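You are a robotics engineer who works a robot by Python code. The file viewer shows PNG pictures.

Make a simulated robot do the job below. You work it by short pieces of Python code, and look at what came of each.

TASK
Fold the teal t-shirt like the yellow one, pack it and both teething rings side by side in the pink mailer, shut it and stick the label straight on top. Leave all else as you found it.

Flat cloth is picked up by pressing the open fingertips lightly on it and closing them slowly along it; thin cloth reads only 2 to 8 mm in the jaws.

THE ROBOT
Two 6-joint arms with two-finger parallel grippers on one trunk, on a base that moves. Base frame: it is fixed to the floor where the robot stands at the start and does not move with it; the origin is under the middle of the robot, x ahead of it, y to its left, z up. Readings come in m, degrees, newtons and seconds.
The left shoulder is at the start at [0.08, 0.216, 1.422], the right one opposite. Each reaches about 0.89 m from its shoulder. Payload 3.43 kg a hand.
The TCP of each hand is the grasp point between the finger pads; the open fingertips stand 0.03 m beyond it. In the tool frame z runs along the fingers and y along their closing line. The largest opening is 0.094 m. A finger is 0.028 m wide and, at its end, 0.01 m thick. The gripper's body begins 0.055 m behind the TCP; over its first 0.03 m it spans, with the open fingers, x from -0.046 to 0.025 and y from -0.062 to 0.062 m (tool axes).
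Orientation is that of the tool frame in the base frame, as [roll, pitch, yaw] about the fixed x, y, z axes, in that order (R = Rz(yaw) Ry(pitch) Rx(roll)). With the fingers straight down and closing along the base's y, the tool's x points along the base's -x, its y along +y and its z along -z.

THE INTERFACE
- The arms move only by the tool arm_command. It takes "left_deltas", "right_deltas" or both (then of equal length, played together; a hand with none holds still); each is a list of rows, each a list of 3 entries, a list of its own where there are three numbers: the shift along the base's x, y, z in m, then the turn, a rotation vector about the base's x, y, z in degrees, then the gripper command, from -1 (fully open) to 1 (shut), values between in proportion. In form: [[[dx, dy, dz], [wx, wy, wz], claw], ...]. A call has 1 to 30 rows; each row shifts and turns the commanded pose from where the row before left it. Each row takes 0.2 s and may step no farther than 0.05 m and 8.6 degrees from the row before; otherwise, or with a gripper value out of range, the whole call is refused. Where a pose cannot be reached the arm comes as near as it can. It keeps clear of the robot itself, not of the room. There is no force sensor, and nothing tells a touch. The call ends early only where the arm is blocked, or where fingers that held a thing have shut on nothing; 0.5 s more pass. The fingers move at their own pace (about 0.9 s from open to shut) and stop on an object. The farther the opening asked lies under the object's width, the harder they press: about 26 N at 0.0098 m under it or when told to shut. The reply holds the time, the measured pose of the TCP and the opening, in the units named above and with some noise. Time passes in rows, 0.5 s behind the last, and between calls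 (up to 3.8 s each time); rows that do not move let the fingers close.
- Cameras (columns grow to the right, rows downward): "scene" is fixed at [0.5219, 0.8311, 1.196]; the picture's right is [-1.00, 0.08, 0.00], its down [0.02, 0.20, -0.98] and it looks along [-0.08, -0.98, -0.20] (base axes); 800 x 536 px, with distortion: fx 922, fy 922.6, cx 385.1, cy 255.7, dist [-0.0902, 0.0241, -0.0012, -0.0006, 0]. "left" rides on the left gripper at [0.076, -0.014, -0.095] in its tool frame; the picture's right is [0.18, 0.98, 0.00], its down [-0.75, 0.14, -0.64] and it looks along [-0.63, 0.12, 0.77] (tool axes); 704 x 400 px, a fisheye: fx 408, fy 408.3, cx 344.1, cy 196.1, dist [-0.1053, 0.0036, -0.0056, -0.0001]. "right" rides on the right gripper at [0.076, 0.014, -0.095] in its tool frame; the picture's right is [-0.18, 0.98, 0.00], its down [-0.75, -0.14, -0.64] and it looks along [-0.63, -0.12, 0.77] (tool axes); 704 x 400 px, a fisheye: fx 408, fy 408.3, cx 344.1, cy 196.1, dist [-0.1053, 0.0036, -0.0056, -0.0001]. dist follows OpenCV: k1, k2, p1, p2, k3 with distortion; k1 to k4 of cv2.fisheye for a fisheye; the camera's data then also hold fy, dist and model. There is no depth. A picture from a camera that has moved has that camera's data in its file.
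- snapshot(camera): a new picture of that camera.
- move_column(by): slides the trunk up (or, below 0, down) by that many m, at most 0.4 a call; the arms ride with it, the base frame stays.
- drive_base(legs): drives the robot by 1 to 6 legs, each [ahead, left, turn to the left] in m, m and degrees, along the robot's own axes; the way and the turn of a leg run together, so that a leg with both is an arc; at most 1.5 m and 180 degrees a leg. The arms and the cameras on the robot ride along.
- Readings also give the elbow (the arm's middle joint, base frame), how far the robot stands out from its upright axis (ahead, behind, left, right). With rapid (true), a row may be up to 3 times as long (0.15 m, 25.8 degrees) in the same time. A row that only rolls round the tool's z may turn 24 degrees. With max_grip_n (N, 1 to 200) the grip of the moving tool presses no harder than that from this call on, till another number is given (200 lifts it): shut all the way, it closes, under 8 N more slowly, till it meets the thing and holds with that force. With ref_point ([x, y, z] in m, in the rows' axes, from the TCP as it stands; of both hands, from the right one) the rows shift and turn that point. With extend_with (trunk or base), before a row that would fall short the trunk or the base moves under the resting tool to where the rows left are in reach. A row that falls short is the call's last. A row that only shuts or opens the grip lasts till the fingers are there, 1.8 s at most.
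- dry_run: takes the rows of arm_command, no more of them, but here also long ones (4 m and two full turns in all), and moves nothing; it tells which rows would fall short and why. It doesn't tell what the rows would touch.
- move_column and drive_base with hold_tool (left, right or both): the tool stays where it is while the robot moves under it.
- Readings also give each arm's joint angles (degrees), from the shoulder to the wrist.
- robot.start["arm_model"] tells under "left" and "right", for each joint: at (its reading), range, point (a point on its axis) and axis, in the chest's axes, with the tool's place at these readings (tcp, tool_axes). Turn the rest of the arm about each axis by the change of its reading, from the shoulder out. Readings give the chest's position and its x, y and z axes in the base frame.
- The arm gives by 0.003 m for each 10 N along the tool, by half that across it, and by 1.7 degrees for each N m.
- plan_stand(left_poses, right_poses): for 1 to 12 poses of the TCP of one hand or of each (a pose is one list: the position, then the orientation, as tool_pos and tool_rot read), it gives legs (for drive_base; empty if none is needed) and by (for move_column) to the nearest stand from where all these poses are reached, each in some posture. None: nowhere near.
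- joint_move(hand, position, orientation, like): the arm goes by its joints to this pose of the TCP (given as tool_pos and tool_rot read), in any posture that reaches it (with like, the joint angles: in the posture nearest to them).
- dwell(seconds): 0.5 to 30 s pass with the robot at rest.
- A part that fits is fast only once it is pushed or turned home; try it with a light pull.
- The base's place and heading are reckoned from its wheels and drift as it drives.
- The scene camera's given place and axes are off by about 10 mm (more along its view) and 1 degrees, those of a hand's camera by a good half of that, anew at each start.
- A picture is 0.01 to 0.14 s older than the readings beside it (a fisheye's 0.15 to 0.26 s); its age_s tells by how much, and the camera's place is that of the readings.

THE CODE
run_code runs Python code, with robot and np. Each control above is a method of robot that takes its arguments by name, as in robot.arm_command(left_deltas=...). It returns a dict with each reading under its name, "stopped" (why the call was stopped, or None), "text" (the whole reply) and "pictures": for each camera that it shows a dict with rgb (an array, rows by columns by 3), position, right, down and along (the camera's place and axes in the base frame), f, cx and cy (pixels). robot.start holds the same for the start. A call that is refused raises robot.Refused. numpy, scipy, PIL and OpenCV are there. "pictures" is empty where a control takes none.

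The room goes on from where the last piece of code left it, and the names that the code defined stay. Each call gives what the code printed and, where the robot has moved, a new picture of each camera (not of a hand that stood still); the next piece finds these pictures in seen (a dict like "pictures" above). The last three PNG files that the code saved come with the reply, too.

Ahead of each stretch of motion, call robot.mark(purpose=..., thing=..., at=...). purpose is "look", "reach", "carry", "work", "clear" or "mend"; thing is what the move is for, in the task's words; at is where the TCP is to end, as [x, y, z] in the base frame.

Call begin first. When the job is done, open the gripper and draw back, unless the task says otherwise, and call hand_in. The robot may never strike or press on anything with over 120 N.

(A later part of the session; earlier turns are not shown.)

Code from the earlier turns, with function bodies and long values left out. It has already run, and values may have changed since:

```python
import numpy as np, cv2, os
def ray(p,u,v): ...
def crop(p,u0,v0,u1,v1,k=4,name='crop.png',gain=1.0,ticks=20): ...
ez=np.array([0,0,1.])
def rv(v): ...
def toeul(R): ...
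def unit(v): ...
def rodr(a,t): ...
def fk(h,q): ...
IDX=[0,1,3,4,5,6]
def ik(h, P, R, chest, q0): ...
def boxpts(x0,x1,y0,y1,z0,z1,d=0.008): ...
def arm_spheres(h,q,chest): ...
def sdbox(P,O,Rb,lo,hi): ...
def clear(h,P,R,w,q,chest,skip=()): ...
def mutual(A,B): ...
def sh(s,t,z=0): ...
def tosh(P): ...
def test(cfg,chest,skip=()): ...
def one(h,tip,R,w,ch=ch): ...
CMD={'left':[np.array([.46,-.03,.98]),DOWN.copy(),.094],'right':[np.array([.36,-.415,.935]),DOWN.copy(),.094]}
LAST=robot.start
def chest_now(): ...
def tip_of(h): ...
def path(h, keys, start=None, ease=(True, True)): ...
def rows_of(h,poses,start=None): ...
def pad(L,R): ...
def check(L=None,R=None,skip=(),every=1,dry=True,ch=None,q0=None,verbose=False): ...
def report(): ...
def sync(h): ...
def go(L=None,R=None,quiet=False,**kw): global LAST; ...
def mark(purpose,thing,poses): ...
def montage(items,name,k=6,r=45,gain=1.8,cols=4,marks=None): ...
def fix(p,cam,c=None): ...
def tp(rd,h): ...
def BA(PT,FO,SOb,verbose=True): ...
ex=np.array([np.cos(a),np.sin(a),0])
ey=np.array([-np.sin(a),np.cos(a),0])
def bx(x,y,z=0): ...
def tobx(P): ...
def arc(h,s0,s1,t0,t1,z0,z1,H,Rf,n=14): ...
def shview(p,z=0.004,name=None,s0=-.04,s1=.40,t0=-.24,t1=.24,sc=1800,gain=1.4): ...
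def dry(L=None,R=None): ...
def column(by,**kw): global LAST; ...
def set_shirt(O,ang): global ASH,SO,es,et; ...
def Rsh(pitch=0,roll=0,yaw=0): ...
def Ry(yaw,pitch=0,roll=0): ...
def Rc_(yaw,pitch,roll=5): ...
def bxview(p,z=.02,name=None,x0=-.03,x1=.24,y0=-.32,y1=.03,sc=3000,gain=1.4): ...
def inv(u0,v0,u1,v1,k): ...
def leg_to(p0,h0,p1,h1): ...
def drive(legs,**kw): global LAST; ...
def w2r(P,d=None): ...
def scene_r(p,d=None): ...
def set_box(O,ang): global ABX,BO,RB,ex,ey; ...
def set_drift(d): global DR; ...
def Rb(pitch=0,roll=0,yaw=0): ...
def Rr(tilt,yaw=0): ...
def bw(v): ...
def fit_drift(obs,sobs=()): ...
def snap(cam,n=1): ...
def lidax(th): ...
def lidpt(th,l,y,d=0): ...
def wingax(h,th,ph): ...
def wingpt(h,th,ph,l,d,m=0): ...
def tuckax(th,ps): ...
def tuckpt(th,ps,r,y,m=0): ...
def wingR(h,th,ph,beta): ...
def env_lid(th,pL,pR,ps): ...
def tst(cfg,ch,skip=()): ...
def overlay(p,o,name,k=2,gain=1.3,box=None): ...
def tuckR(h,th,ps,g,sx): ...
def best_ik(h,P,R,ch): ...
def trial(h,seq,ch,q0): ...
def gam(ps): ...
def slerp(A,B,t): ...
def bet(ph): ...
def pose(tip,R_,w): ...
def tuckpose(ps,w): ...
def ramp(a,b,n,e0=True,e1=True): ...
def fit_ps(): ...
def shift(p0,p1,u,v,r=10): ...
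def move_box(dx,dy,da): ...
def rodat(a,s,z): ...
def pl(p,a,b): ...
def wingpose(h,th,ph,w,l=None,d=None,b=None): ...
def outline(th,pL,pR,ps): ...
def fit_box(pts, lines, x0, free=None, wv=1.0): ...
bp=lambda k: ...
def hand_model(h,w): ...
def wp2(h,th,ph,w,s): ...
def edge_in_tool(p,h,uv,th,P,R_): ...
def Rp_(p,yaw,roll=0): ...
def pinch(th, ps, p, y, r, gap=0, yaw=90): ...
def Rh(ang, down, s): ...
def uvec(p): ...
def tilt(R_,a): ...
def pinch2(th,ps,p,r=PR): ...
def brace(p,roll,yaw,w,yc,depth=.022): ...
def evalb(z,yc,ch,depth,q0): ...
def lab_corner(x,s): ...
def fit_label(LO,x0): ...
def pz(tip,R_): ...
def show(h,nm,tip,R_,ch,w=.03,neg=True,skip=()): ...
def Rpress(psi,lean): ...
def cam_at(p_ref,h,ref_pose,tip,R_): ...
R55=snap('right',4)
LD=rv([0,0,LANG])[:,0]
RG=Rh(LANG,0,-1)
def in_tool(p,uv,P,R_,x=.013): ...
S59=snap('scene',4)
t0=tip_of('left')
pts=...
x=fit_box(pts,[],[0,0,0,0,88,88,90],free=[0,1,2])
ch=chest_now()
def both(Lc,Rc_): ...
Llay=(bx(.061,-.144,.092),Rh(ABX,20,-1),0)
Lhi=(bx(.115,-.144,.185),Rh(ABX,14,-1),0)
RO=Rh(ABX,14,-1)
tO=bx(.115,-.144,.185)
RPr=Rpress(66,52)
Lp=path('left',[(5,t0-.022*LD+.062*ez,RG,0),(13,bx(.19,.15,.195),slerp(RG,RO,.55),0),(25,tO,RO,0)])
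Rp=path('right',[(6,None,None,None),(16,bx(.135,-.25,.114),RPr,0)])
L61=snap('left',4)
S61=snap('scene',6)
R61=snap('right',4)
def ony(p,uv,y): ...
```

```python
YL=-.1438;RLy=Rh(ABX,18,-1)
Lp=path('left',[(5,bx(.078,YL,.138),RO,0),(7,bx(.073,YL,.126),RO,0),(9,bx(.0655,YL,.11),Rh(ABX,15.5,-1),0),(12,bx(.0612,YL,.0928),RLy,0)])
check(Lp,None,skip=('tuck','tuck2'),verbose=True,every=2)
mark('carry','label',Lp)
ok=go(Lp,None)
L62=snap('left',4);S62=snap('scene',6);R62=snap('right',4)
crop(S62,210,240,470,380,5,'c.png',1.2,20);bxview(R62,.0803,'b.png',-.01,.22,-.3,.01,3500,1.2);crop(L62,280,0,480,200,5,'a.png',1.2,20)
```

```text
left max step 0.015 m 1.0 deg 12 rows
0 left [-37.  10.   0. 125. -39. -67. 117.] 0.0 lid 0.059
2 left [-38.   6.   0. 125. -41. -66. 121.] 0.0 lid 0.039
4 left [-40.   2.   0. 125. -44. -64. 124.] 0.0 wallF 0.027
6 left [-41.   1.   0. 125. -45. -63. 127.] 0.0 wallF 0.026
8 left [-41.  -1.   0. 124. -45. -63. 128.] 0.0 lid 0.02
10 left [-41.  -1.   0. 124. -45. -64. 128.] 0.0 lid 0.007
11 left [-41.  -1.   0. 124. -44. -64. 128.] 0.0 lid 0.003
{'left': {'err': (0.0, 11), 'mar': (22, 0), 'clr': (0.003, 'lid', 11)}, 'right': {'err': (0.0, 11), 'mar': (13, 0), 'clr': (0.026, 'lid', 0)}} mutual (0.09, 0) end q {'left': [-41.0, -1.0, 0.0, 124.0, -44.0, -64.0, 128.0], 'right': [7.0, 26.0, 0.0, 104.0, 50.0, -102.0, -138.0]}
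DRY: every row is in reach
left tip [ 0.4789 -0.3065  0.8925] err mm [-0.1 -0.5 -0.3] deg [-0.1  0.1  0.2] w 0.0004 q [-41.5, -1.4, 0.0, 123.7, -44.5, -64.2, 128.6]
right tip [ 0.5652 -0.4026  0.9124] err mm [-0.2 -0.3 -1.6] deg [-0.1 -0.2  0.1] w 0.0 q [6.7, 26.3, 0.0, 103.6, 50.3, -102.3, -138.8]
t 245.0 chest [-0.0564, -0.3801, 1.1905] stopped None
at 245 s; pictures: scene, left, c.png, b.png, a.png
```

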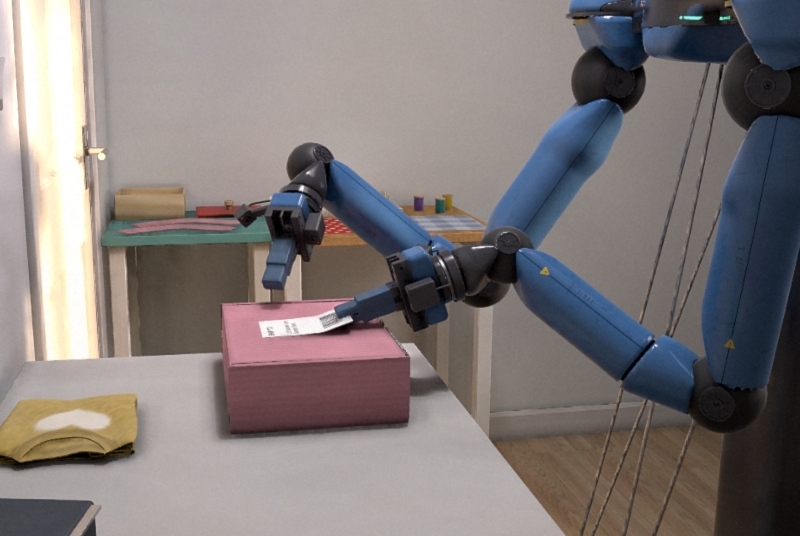

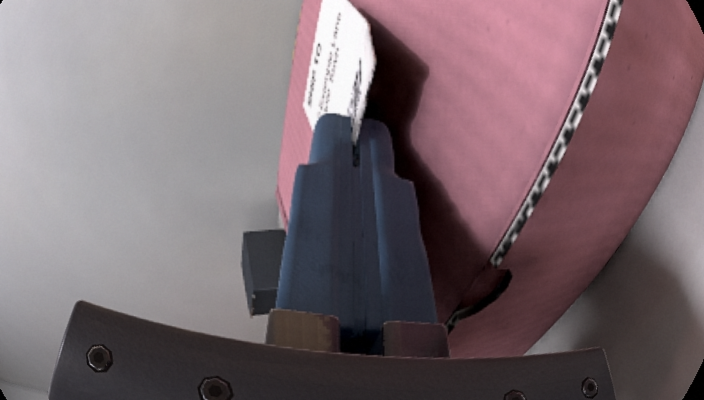

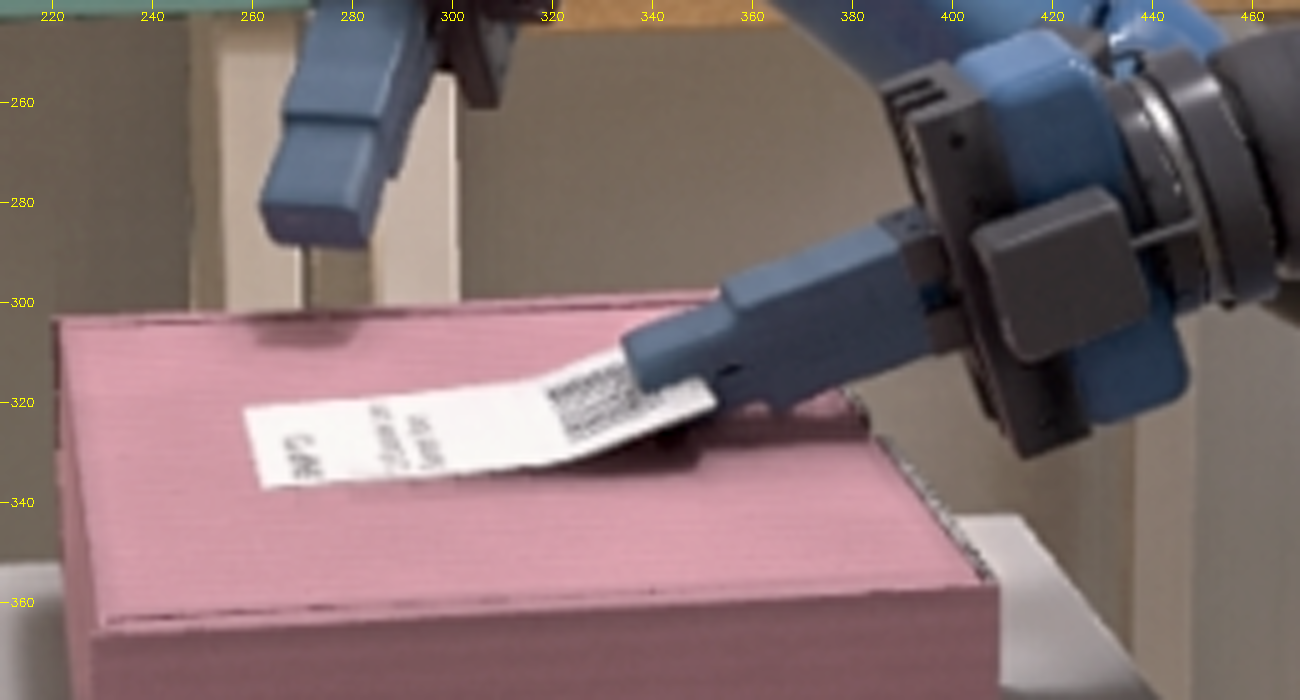

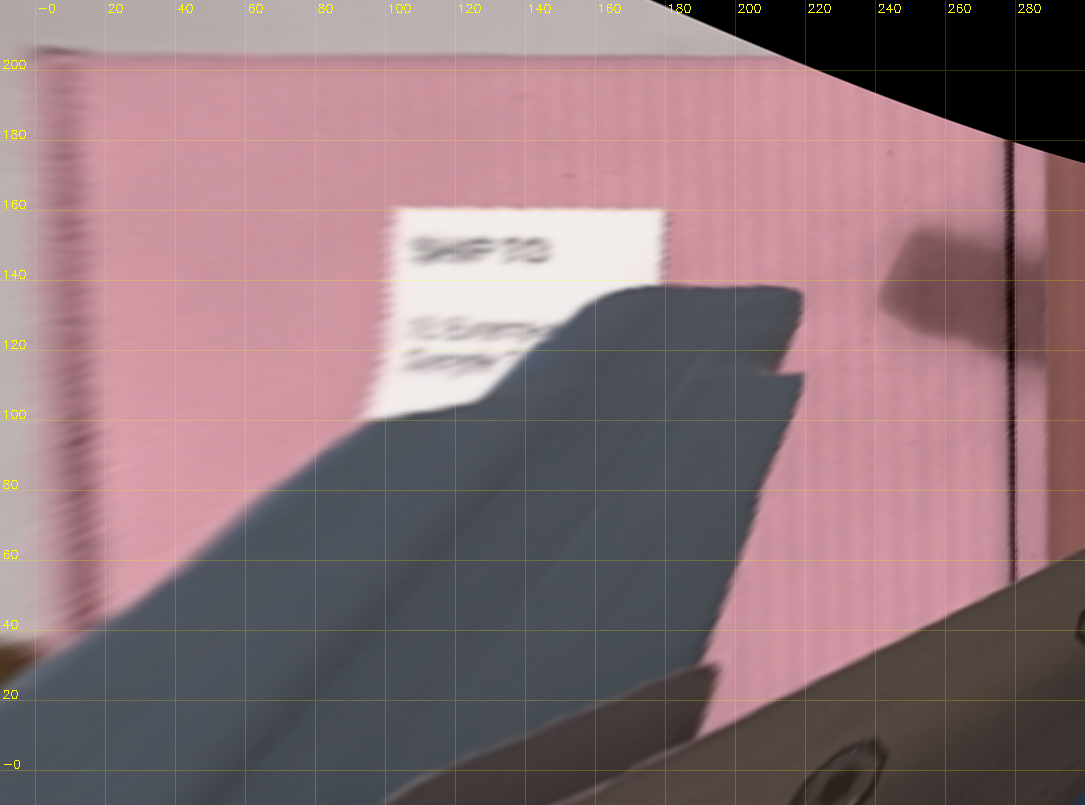

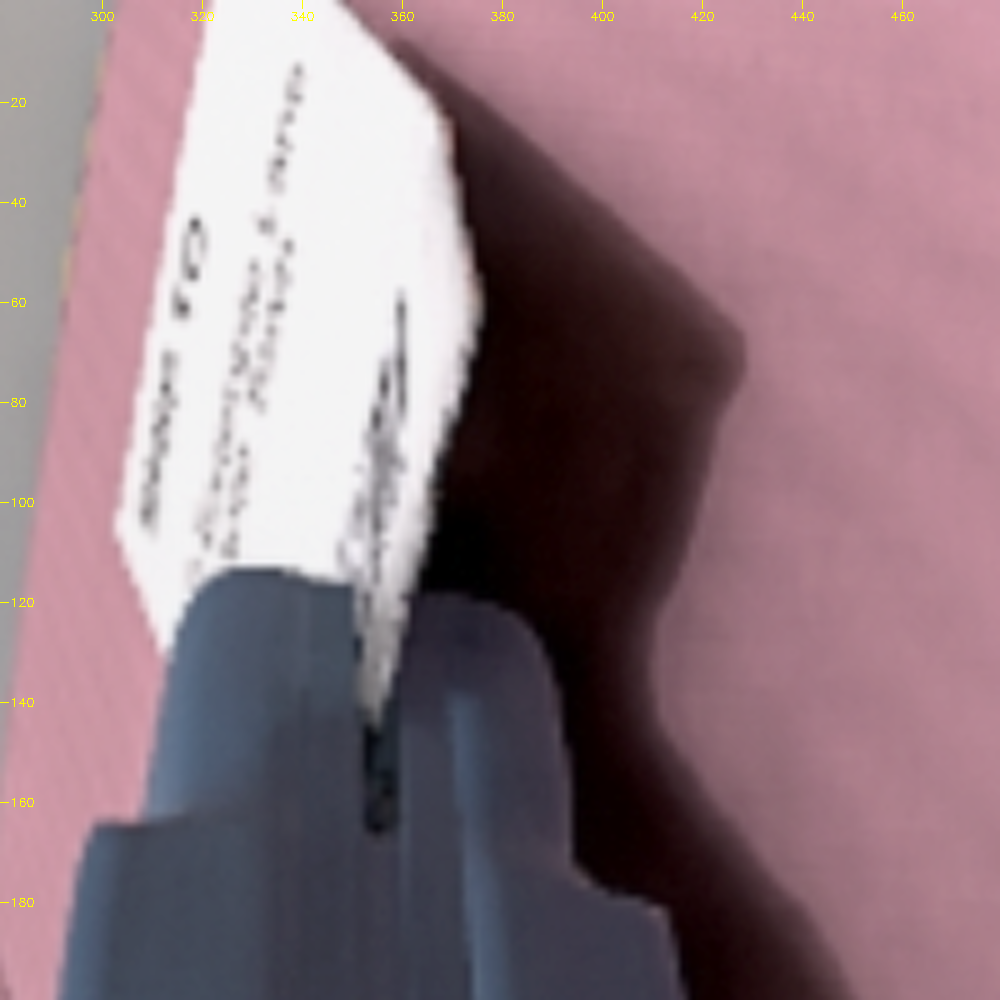

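```python
hd=rv([0,0,66])@ex
def presspt(x,y,z): return bx(x,y,z)+.005*hd
Rp=path('right',[(6,presspt(.141,-.155,.104),None,None),(8,presspt(.141,-.142,.093),None,None),(11,presspt(.141,-.142,.0858),None,None)]);Rp+=[Rp[-1]]
check(None,Rp,skip=('tuck','tuck2','lid'),every=2)
mark('work','label: press it on',Rp)
ok=go(None,Rp)
t0=tip_of('left');R0=CMD['left'][1];RL2=Rh(ABX+4,24,-1)
Lp=path('left',[(2,t0+.0035*ez,R0,.009),(3,t0+.0035*ez-.002*R0[:,2],R0,.009),(7,t0+.003*ez-.03*R0[:,2],R0,.009),(11,bx(.022,-.10,.132),slerp(R0,RL2,.4),.03),(17,bx(.02,.03,.16),RL2,.05)])
check(Lp,None,skip=('tuck','tuck2'),every=2,verbose=True)
```

```text
right max step 0.021 m 0.0 deg 12 rows
{'left': {'err': (0.0, 11), 'mar': (23, 0), 'clr': (0.016, 'wallF', 0)}, 'right': {'err': (0.0, 11), 'mar': (13, 0), 'clr': (0.028, 'wingR1', 10)}} mutual (0.03, 8) end q {'left': [-41.0, -1.0, 0.0, 124.0, -44.0, -64.0, 128.0], 'right': [-7.0, 25.0, 0.0, 99.0, 42.0, -91.0, -135.0]}
DRY: every row is in reach
left tip [ 0.4791 -0.3066  0.8927] err mm [ 0.1 -0.6 -0.1] deg [0.1 0.  0.2] w 0.0004 q [-41.5, -1.3, 0.0, 123.5, -44.5, -64.1, 128.5]
right tip [ 0.5595 -0.2891  0.8879] err mm [-0.   0.4  1.9] deg [ 0.3 -0.5  0.1] w 0.0 q [-7.2, 25.4, 0.0, 99.7, 42.5, -90.7, -134.7]
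t 247.4 chest [-0.0569, -0.3802, 1.1906] stopped None
left max step 0.027 m 0.9 deg 17 rows
0 left [-41.  -1.   0. 124. -44. -64. 128.] 0.0 lid 0.003
2 left [-42.  -1.   0. 124. -44. -65. 128.] 0.0 lid 0.003
4 left [-43.  -2.   0. 126. -45. -66. 128.] 0.0 lid 0.006
6 left [-45.  -4.   0. 128. -46. -68. 129.] 0.0 lid 0.011
8 left [-44.  -4.   0. 132. -45. -71. 126.] 0.0 lid 0.019
10 left [-40.  -5.   0. 137. -41. -74. 121.] 0.0 lid 0.029
12 left [-33.  -7.   0. 143. -34. -75. 115.] 0.0 lid 0.037
14 left [-22.  -8.   0. 148. -24. -77. 106.] 0.0 lid 0.045
16 left [-14.  -8.   0. 150. -16. -78. 101.] 0.0 wallL 0.051
{'left': {'err': (0.0, 16), 'mar': (-3, 16), 'clr': (0.003, 'lid', 0)}, 'right': {'err': (0.0, 16), 'mar': (24, 0), 'clr': (-0.001, 'lid', 0)}} mutual (0.031, 0) end q {'left': [-14.0, -8.0, 0.0, 150.0, -16.0, -78.0, 101.0], 'right': [-7.0, 25.0, 0.0, 99.0, 42.0, -91.0, -135.0]}
DRY: left hand would fall short: row 15, 16, 17 (row 15: joint 3 at its end (1 is at the shoulder); short by 0.014 m and 0.0 degrees; the last pose is in reach with the trunk moved by 0.05 m; with extend_with the robot looks for a place from which the rows are in reach)
at 247 s; pictures: scene, right
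```

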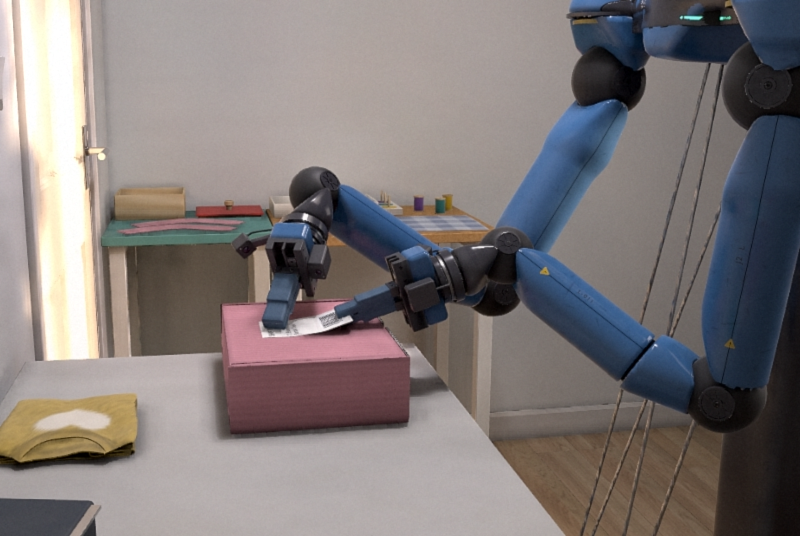

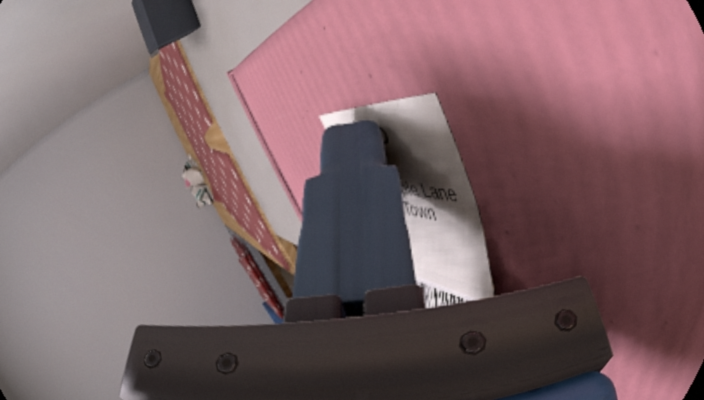

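```python
from PIL import Image
ps={c:snap(c,3) for c in('scene','left','right')}
for c in ps:
    im=Image.fromarray(ps[c]['rgb']); im=im.resize((im.width*2,im.height*2),Image.LANCZOS); im.save(f'/tmp/n_{c}.png')
print(tobx(tip_of('left')),tobx(tip_of('right')),hd)
print([ (tobx(p[0]+.03*p[1][:,2]).round(4).tolist(),round(p[2],4)) for p in Lp])
```

```text
[ 0.0612 -0.1438  0.0928] [ 0.143  -0.1374  0.0858] [0.29048292 0.95688018 0.        ]
[([0.0612, -0.1438, 0.0945], 0.0045), ([0.0612, -0.1438, 0.0963], 0.009), ([0.0593, -0.1438, 0.0969], 0.009), ([0.0546, -0.1439, 0.0981], 0.009), ([0.0471, -0.1441, 0.0999], 0.009), ([0.0391, -0.1441, 0.1022], 0.009), ([0.0327, -0.1438, 0.1051], 0.009), ([0.0285, -0.1393, 0.11], 0.0142), ([0.0257, -0.1287, 0.1173], 0.0195), ([0.0237, -0.1147, 0.1252], 0.0248), ([0.022, -0.1, 0.132], 0.03), ([0.0206, -0.0817, 0.1378], 0.0333), ([0.0198, -0.0575, 0.1438], 0.0367), ([0.0195, -0.0307, 0.1494], 0.04), ([0.0195, -0.0049, 0.1543], 0.0433), ([0.0197, 0.0165, 0.158], 0.0467), ([0.02, 0.03, 0.16], 0.05)]
at 247 s; pictures: n_scene.png, n_left.png, n_right.png
```

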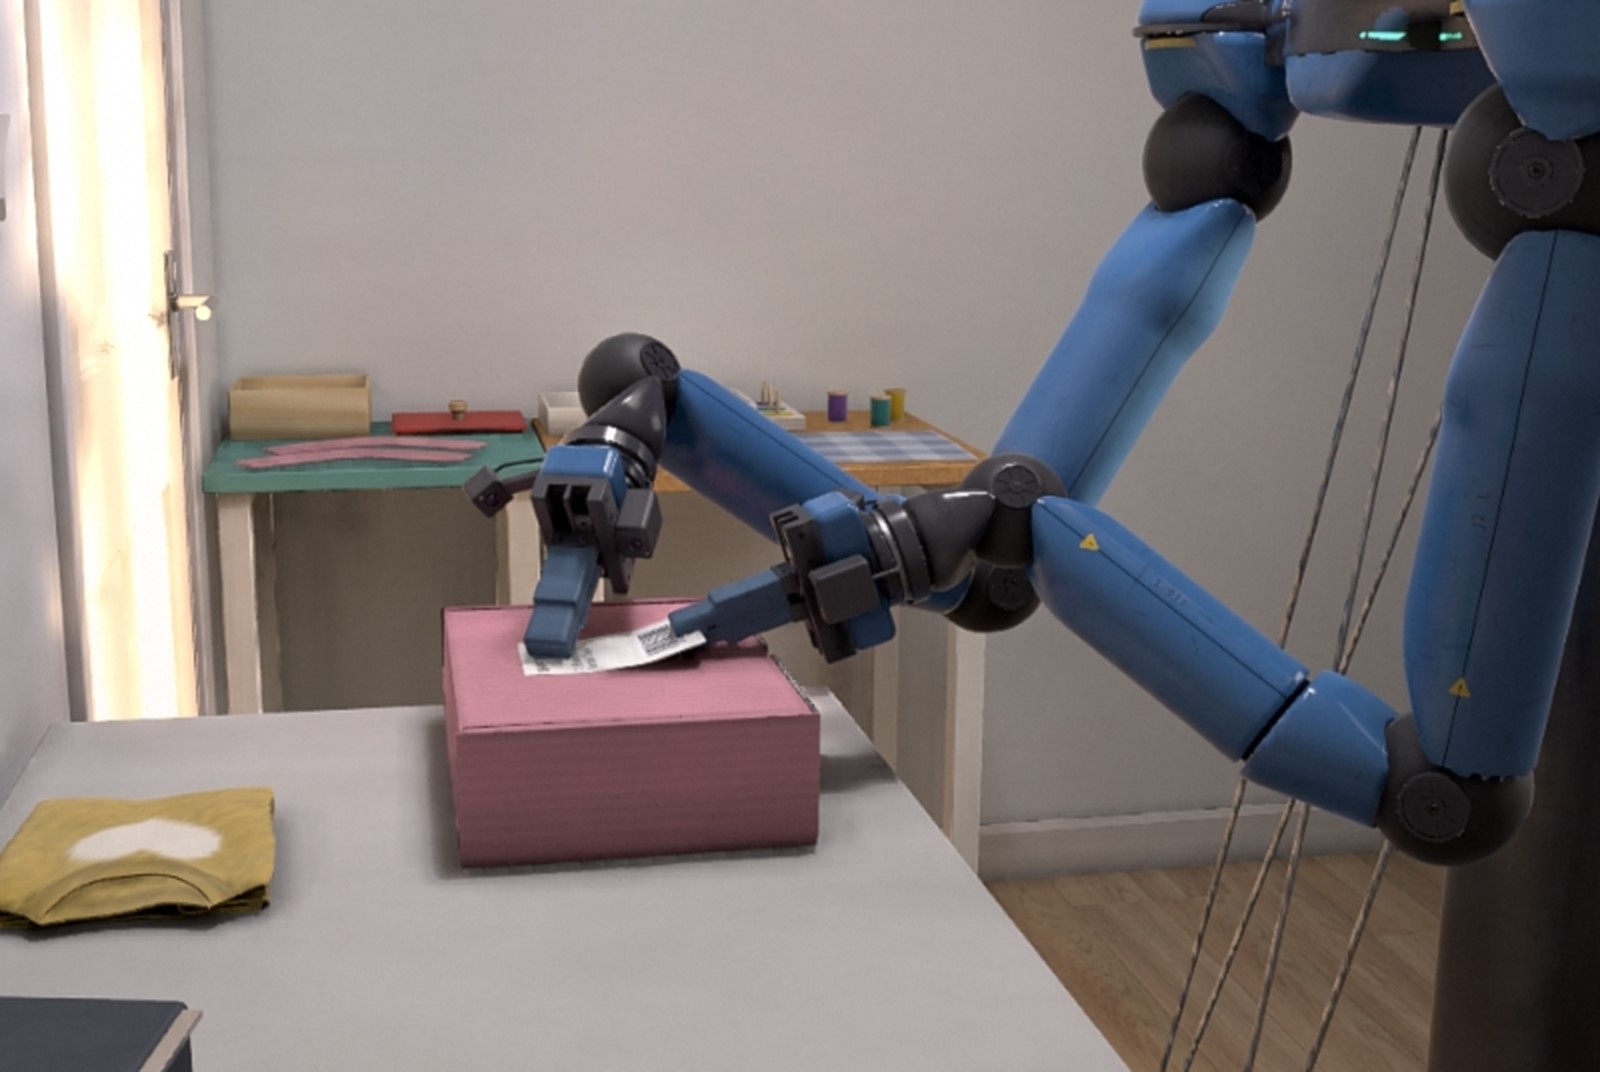

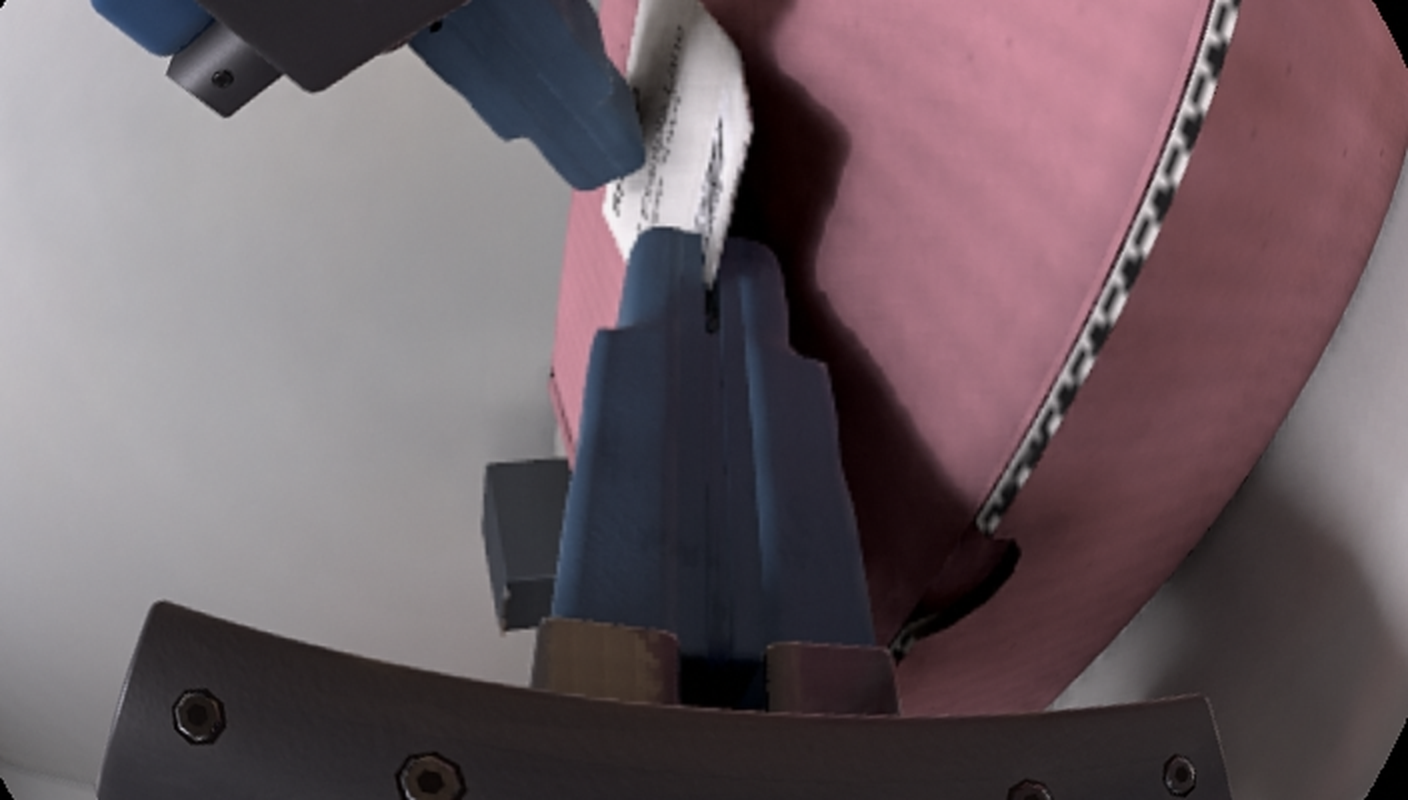

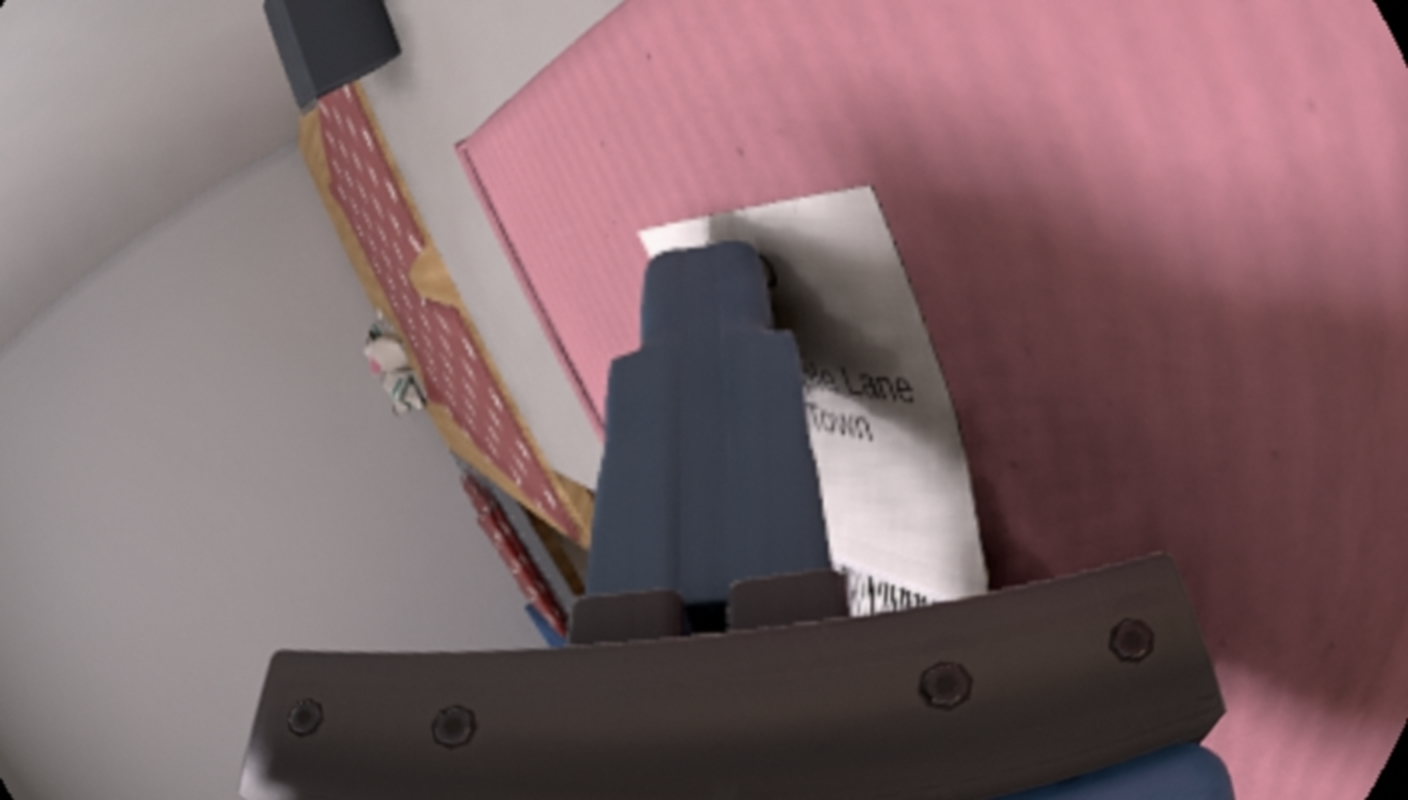

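```python
RL=CMD['left'][1]; t0=tip_of('left'); zt=RL[:,2]
up=np.array([0,0,1.])
def mkL(end,Rend,n=18):
    a=path('left',[(2,t0+.0035*up,None,.009)])
    st=a[-1]
    t1=t0+.0035*up
    b=path('left',[(5,t1-.03*zt+.000*up,None,.009),(9,bx(.028,-.095,.135),slerp(RL,Rend,.25),.03),(n-2,end,Rend,.06)],start=st)
    return a+b
for end,Re in [(bx(.09,.11,.17),Rh(ABX,18,-1)),(bx(.09,.11,.17),Rh(ABX+10,22,-1)),(bx(.06,.10,.15),Rh(ABX+15,18,-1)),(bx(.08,.10,.17),Rh(ABX,30,-1))]:
    Lp=mkL(end,Re)
    check(Lp,None,skip=('tuck','tuck2'),dry=False,verbose=False)
```

```text
left max step 0.039 m 0.0 deg 18 rows
{'left': {'err': (0.0, 17), 'mar': (4, 13), 'clr': (0.003, 'lid', 0)}, 'right': {'err': (0.0, 17), 'mar': (24, 0), 'clr': (-0.001, 'lid', 0)}} mutual (0.031, 0) end q {'left': [10.0, -1.0, 0.0, 139.0, 10.0, -67.0, 83.0], 'right': [-7.0, 25.0, 0.0, 99.0, 42.0, -91.0, -135.0]}
left max step 0.038 m 1.4 deg 18 rows
{'left': {'err': (0.0, 17), 'mar': (5, 13), 'clr': (0.003, 'lid', 0)}, 'right': {'err': (0.0, 17), 'mar': (24, 0), 'clr': (-0.001, 'lid', 0)}} mutual (0.031, 0) end q {'left': [1.0, 2.0, 0.0, 140.0, -8.0, -74.0, 95.0], 'right': [-7.0, 25.0, 0.0, 99.0, 42.0, -91.0, -135.0]}
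left max step 0.034 m 2.0 deg 18 rows
{'left': {'err': (0.0, 17), 'mar': (5, 14), 'clr': (0.003, 'lid', 0)}, 'right': {'err': (0.0, 17), 'mar': (24, 0), 'clr': (-0.001, 'lid', 0)}} mutual (0.031, 0) end q {'left': [-5.0, -7.0, 0.0, 141.0, -21.0, -65.0, 106.0], 'right': [-7.0, 25.0, 0.0, 99.0, 42.0, -91.0, -135.0]}
left max step 0.037 m 1.6 deg 18 rows
{'left': {'err': (0.0, 17), 'mar': (2, 14), 'clr': (0.003, 'lid', 0)}, 'right': {'err': (0.0, 17), 'mar': (24, 0), 'clr': (-0.001, 'lid', 0)}} mutual (0.031, 0) end q {'left': [7.0, 7.0, 0.0, 141.0, 6.0, -89.0, 86.0], 'right': [-7.0, 25.0, 0.0, 99.0, 42.0, -91.0, -135.0]}
at 247 s; pictures: none, as the robot has not moved
```

```python
def mkL(end,Rend,mid,n=17):
    a=path('left',[(2,t0+.0035*up,None,.009)])
    t1=t0+.0035*up
    b=path('left',[(5,t1-.03*zt,None,.009),(9,mid,slerp(RL,Rend,.3),.03),(n-2,end,Rend,.07)],start=a[-1])
    return a+b
Lp=mkL(bx(.09,.09,.15),Rh(ABX+18,18,-1),bx(.036,-.085,.125))
check(Lp,None,skip=('tuck','tuck2'),dry=True,verbose=True)
print([ (tobx(p[0]+.03*p[1][:,2]).round(4).tolist(),round(p[2],4)) for p in Lp])
```

```text
left max step 0.037 m 2.6 deg 17 rows
0 left [-41.  -1.   0. 124. -44. -64. 128.] 0.0 lid 0.003
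1 left [-41.  -1.   0. 124. -44. -64. 128.] 0.0 lid 0.003
2 left [-42.  -2.   0. 125. -44. -65. 128.] 0.0 lid 0.003
3 left [-43.  -2.   0. 126. -45. -66. 128.] 0.0 lid 0.005
4 left [-44.  -3.   0. 127. -46. -66. 129.] 0.0 lid 0.007
5 left [-45.  -3.   0. 128. -46. -67. 129.] 0.0 lid 0.009
6 left [-45.  -4.   0. 129. -46. -68. 129.] 0.0 lid 0.012
7 left [-45.  -4.   0. 129. -46. -69. 128.] 0.0 lid 0.013
8 left [-43.  -4.   0. 131. -46. -69. 127.] 0.0 lid 0.016
9 left [-41.  -5.   0. 133. -45. -70. 126.] 0.0 lid 0.019
10 left [-39.  -5.   0. 134. -45. -70. 125.] 0.0 lid 0.021
11 left [-35.  -6.   0. 136. -43. -70. 123.] 0.0 lid 0.023
12 left [-30.  -6.   0. 137. -40. -69. 121.] 0.0 lid 0.025
13 left [-23.  -5.   0. 137. -36. -69. 118.] 0.0 lid 0.027
14 left [-17.  -4.   0. 137. -33. -68. 114.] 0.0 wallF 0.037
15 left [-12.  -2.   0. 136. -30. -67. 112.] 0.0 wallF 0.041
16 left [ -9.  -1.   0. 136. -28. -67. 111.] 0.0 wallF 0.052
{'left': {'err': (0.0, 16), 'mar': (10, 12), 'clr': (0.003, 'lid', 0)}, 'right': {'err': (0.0, 16), 'mar': (24, 0), 'clr': (-0.001, 'lid', 0)}} mutual (0.031, 0) end q {'left': [-9.0, -1.0, 0.0, 136.0, -28.0, -67.0, 111.0], 'right': [-7.0, 25.0, 0.0, 99.0, 42.0, -91.0, -135.0]}
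DRY: every row is in reach
[([0.0612, -0.1438, 0.0945], 0.0045), ([0.0612, -0.1438, 0.0963], 0.009), ([0.0569, -0.144, 0.0969], 0.009), ([0.0501, -0.1441, 0.0983], 0.009), ([0.0427, -0.1441, 0.1004], 0.009), ([0.0363, -0.144, 0.1029], 0.009), ([0.0327, -0.1438, 0.1056], 0.009), ([0.0318, -0.1381, 0.1093], 0.0142), ([0.0323, -0.1239, 0.1144], 0.0195), ([0.0338, -0.1049, 0.1199], 0.0248), ([0.036, -0.085, 0.125], 0.03), ([0.0411, -0.0603, 0.1298], 0.0367), ([0.0503, -0.0277, 0.135], 0.0433), ([0.0617, 0.0083, 0.14], 0.05), ([0.0734, 0.043, 0.1445], 0.0567), ([0.0834, 0.0718, 0.148], 0.0633), ([0.09, 0.09, 0.15], 0.07)]
at 247 s; pictures: scene
```

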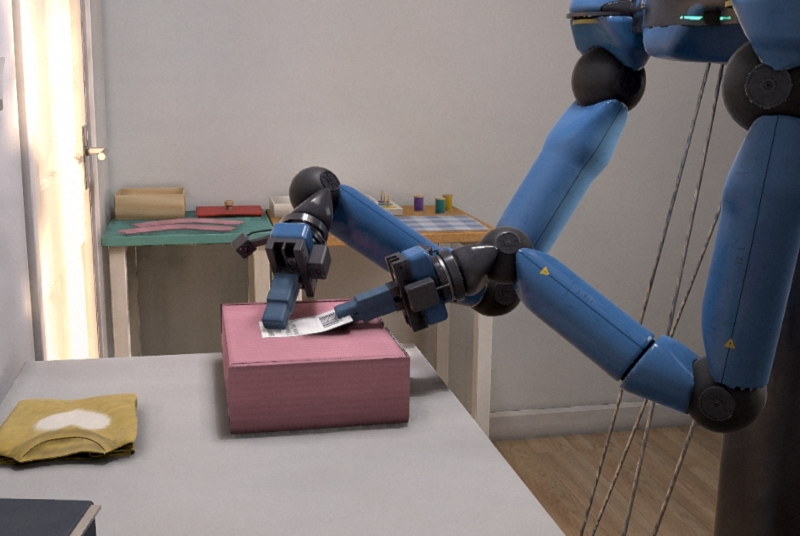

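```python
t1=t0+.0035*up
La=[pose(t0+.0015*up,RL,.009),pose(t1,RL,.009),pose(t1,RL,.009)]
Lb=path('left',[(5,t1-.032*zt,None,.009)],start=La[-1])
Lp=La+Lb
check(Lp,None,skip=('tuck','tuck2'),dry=False)
mark('clear','label',Lp)
go(Lp,None)
ps={c:snap(c,2) for c in('scene','left','right')}
for c in ps:
    im=Image.fromarray(ps[c]['rgb'])
    if c=='scene': im=im.crop((180,220,480,440)).resize((1200,880),Image.LANCZOS)
    else: im=im.resize((im.width*2,im.height*2),Image.LANCZOS)
    im.save(f'/tmp/n_{c}.png')
```

```text
left max step 0.009 m 0.0 deg 8 rows
{'left': {'err': (0.0, 7), 'mar': (18, 7), 'clr': (0.001, 'lid', 0)}, 'right': {'err': (0.0, 7), 'mar': (24, 0), 'clr': (-0.001, 'lid', 0)}} mutual (0.031, 0) end q {'left': [-45.0, -4.0, 0.0, 129.0, -47.0, -68.0, 129.0], 'right': [-7.0, 25.0, 0.0, 99.0, 42.0, -91.0, -135.0]}
left tip [ 0.4479 -0.3097  0.9056] err mm [-0.9  0.1 -0.6] deg [0.1 0.  0.1] w 0.0088 q [-45.4, -3.9, 0.0, 128.9, -46.8, -68.4, 128.9]
right tip [ 0.5594 -0.2891  0.8878] err mm [-0.1  0.4  1.8] deg [ 0.3 -0.5  0.1] w 0.0 q [-7.2, 25.4, 0.0, 99.7, 42.5, -90.7, -134.8]
t 249.5 chest [-0.057, -0.3802, 1.1905] stopped None
at 249 s; pictures: scene, left, n_scene.png, n_left.png, n_right.png
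```

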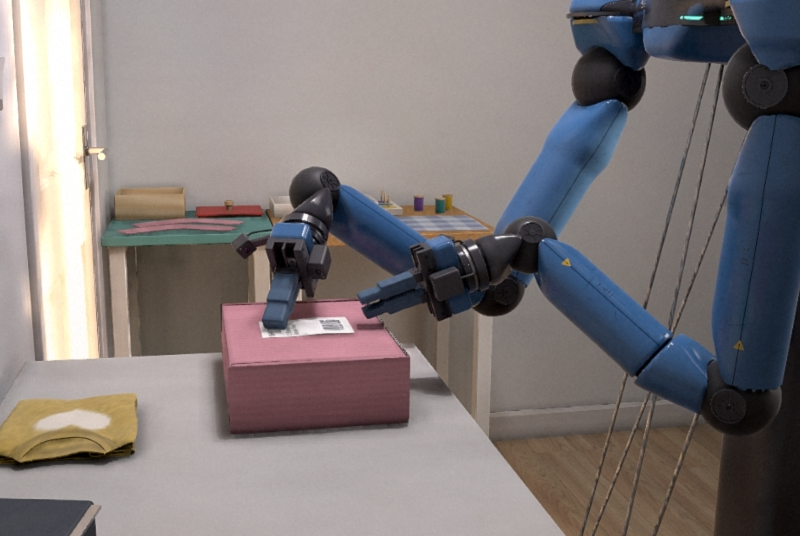

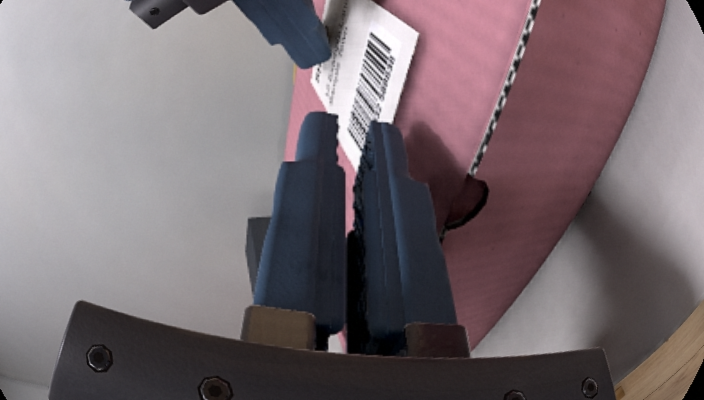

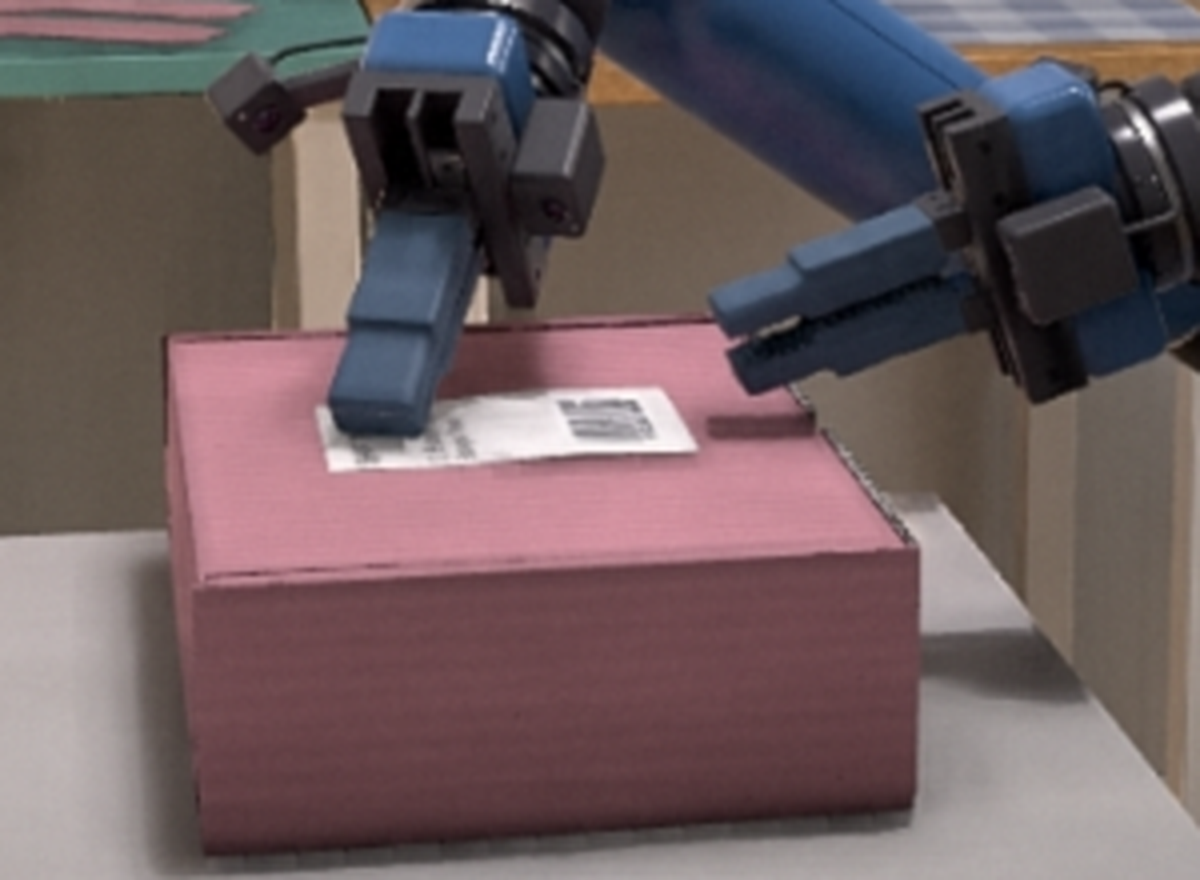

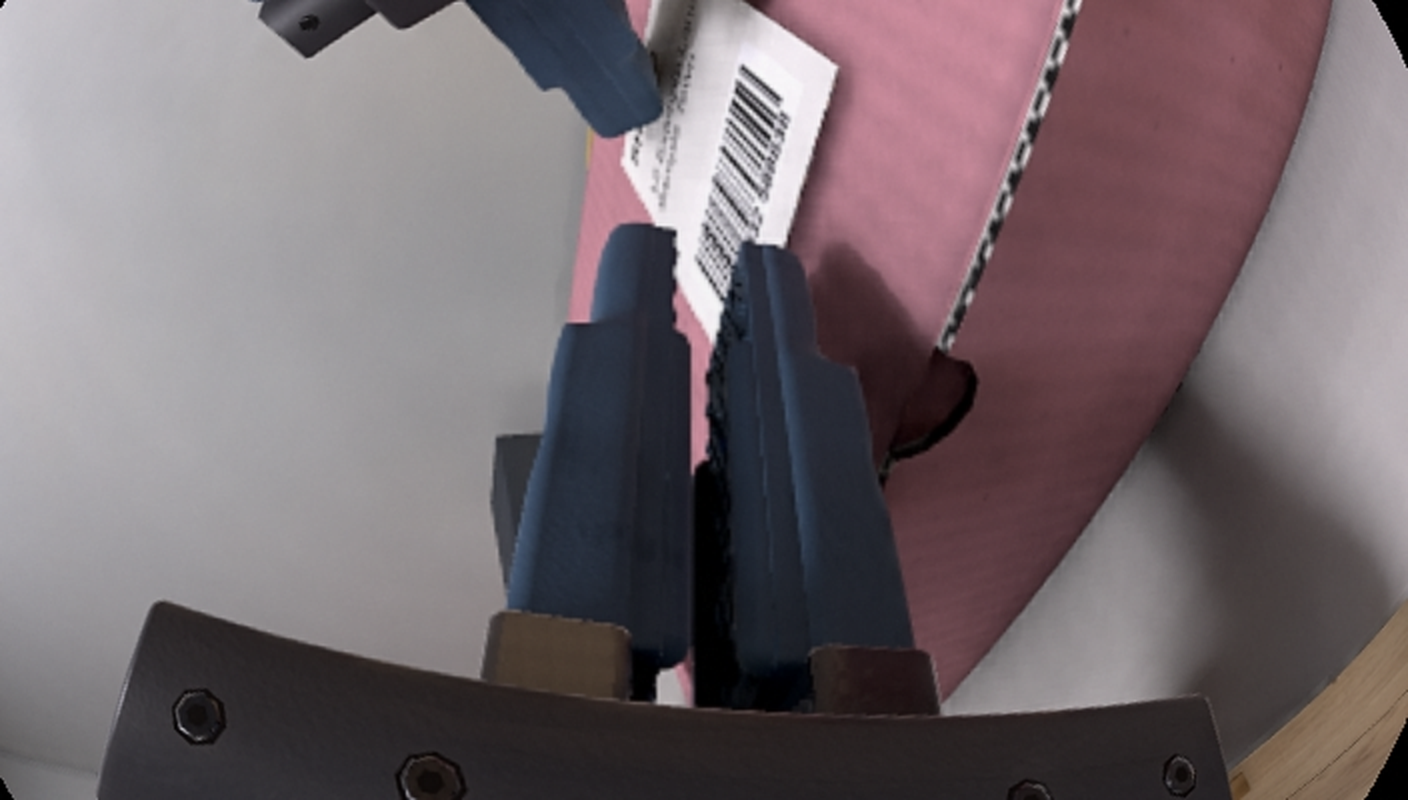

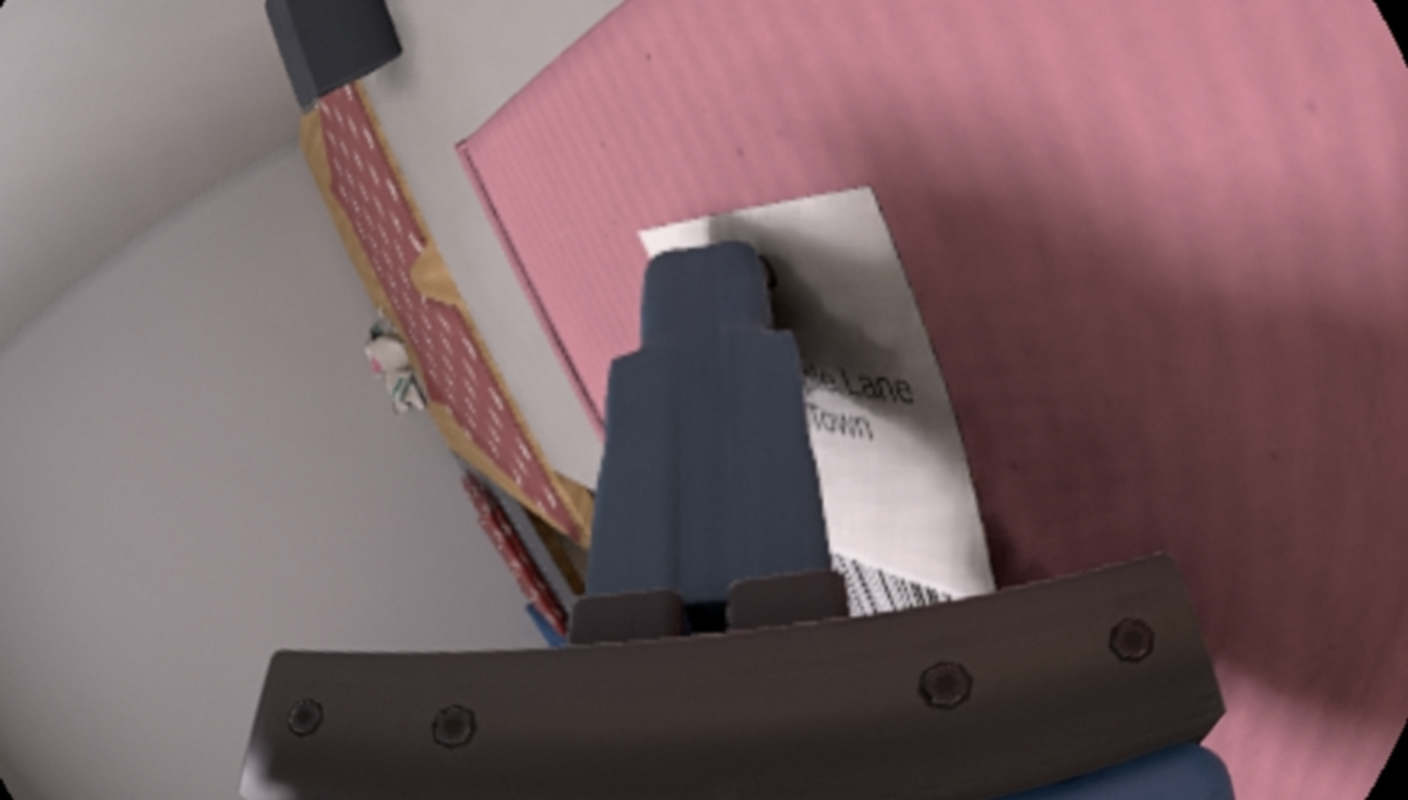

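```python
Rend=Rh(ABX+18,18,-1)
Lp=path('left',[(4,bx(.034,-.085,.127),slerp(RL,Rend,.3),.03),(10,bx(.09,.09,.155),Rend,.08)])
Rp=path('right',[(2,presspt(.139,-.142,.097),None,None),(4,presspt(.108,-.142,.098),None,None),(6,presspt(.103,-.142,.0895),None,None),(8,presspt(.103,-.142,.0855),None,None),(10,None,None,None)])
check(Lp,Rp,skip=('tuck','tuck2'),dry=True,verbose=False)
print([ (tobx(p[0]+.03*p[1][:,2]-.005*hd).round(4).tolist()) for p in Rp])
ch=chest_now()
for x in(.103,.064):
    P,R_,w=pose(presspt(x,-.142,.086),RPr,0);q,e,m=ik('right',P,R_,ch,LAST['right_joint angles']);c,S=clear('right',P,R_,0,q,ch,('tuck','tuck2'));print(x,q.round(0),m,{k:round(float(v),3) for k,v in sorted(c.items(),key=lambda a:a[1])[:4]})
```

```text
left max step 0.037 m 2.6 deg 10 rows
right max step 0.016 m 0.0 deg 10 rows
{'left': {'err': (0.0, 9), 'mar': (9, 6), 'clr': (0.013, 'lid', 0)}, 'right': {'err': (0.0, 9), 'mar': (21, 3), 'clr': (-0.001, 'lid', 6)}} mutual (0.043, 0) end q {'left': [-9.0, -1.0, 0.0, 136.0, -28.0, -68.0, 110.0], 'right': [-8.0, 20.0, 0.0, 108.0, 42.0, -93.0, -132.0]}
DRY: every row is in reach
[[0.1405, -0.142, 0.0918], [0.139, -0.142, 0.097], [0.1241, -0.142, 0.0977], [0.108, -0.142, 0.098], [0.1044, -0.142, 0.0944], [0.103, -0.142, 0.0895], [0.103, -0.142, 0.0868], [0.103, -0.142, 0.0855], [0.103, -0.142, 0.0855], [0.103, -0.142, 0.0855]]
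0.103 [  -8.   20.    0.  108.   42.  -93. -132.] 22.034954529512547 {'lid': -0.001, 'wingR0': 0.028, 'wingR2': 0.028, 'wingR1': 0.028}
0.064 [  -9.   15.    0.  116.   42.  -95. -130.] 20.34632042705094 {'lid': -0.001, 'wallF': 0.01, 'wingR0': 0.028, 'wingR1': 0.028}
at 249 s; pictures: scene
```

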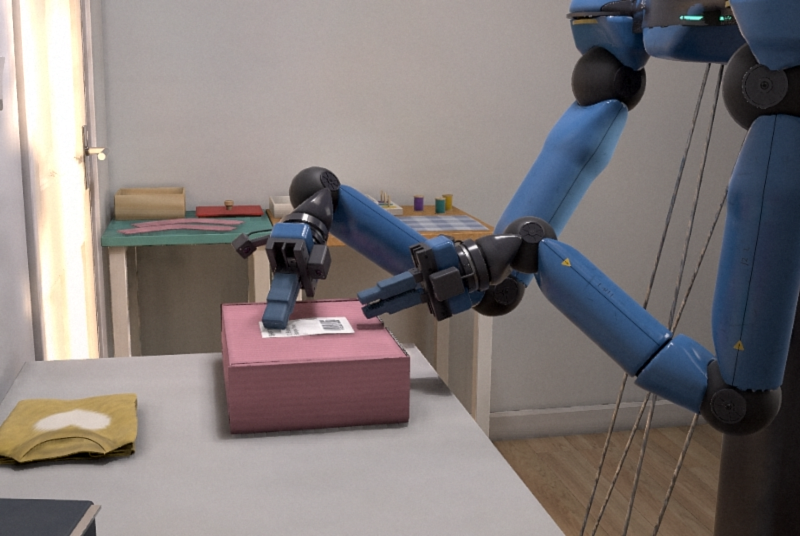

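```python
mark('work','label',Rp)
go(Lp,Rp)
def look3(box=(180,220,480,440)):
    global ps
    ps={c:snap(c,2) for c in('scene','left','right')}
    for c in ps:
        im=Image.fromarray(ps[c]['rgb'])
        if c=='scene': im=im.crop(box).resize((1200,880),Image.LANCZOS)
        else: im=im.resize((im.width*2,im.height*2),Image.LANCZOS)
        im.save(f'/tmp/n_{c}.png')
look3()
```

```text
left tip [ 0.4778 -0.0706  0.955 ] err mm [-0.8  0.   0.1] deg [-0.1  0.3 -0.2] w 0.08 q [-8.9, -0.9, 0.0, 136.5, -27.2, -68.4, 109.7]
right tip [ 0.5221 -0.2938  0.8867] err mm [0.3 0.4 1. ] deg [ 0.2 -0.5  0.1] w 0.0 q [-7.8, 20.2, 0.0, 107.9, 42.2, -92.7, -132.3]
t 252.0 chest [-0.0567, -0.3801, 1.1905] stopped None
at 252 s; pictures: scene, right, left, n_scene.png, n_left.png, n_right.png
```

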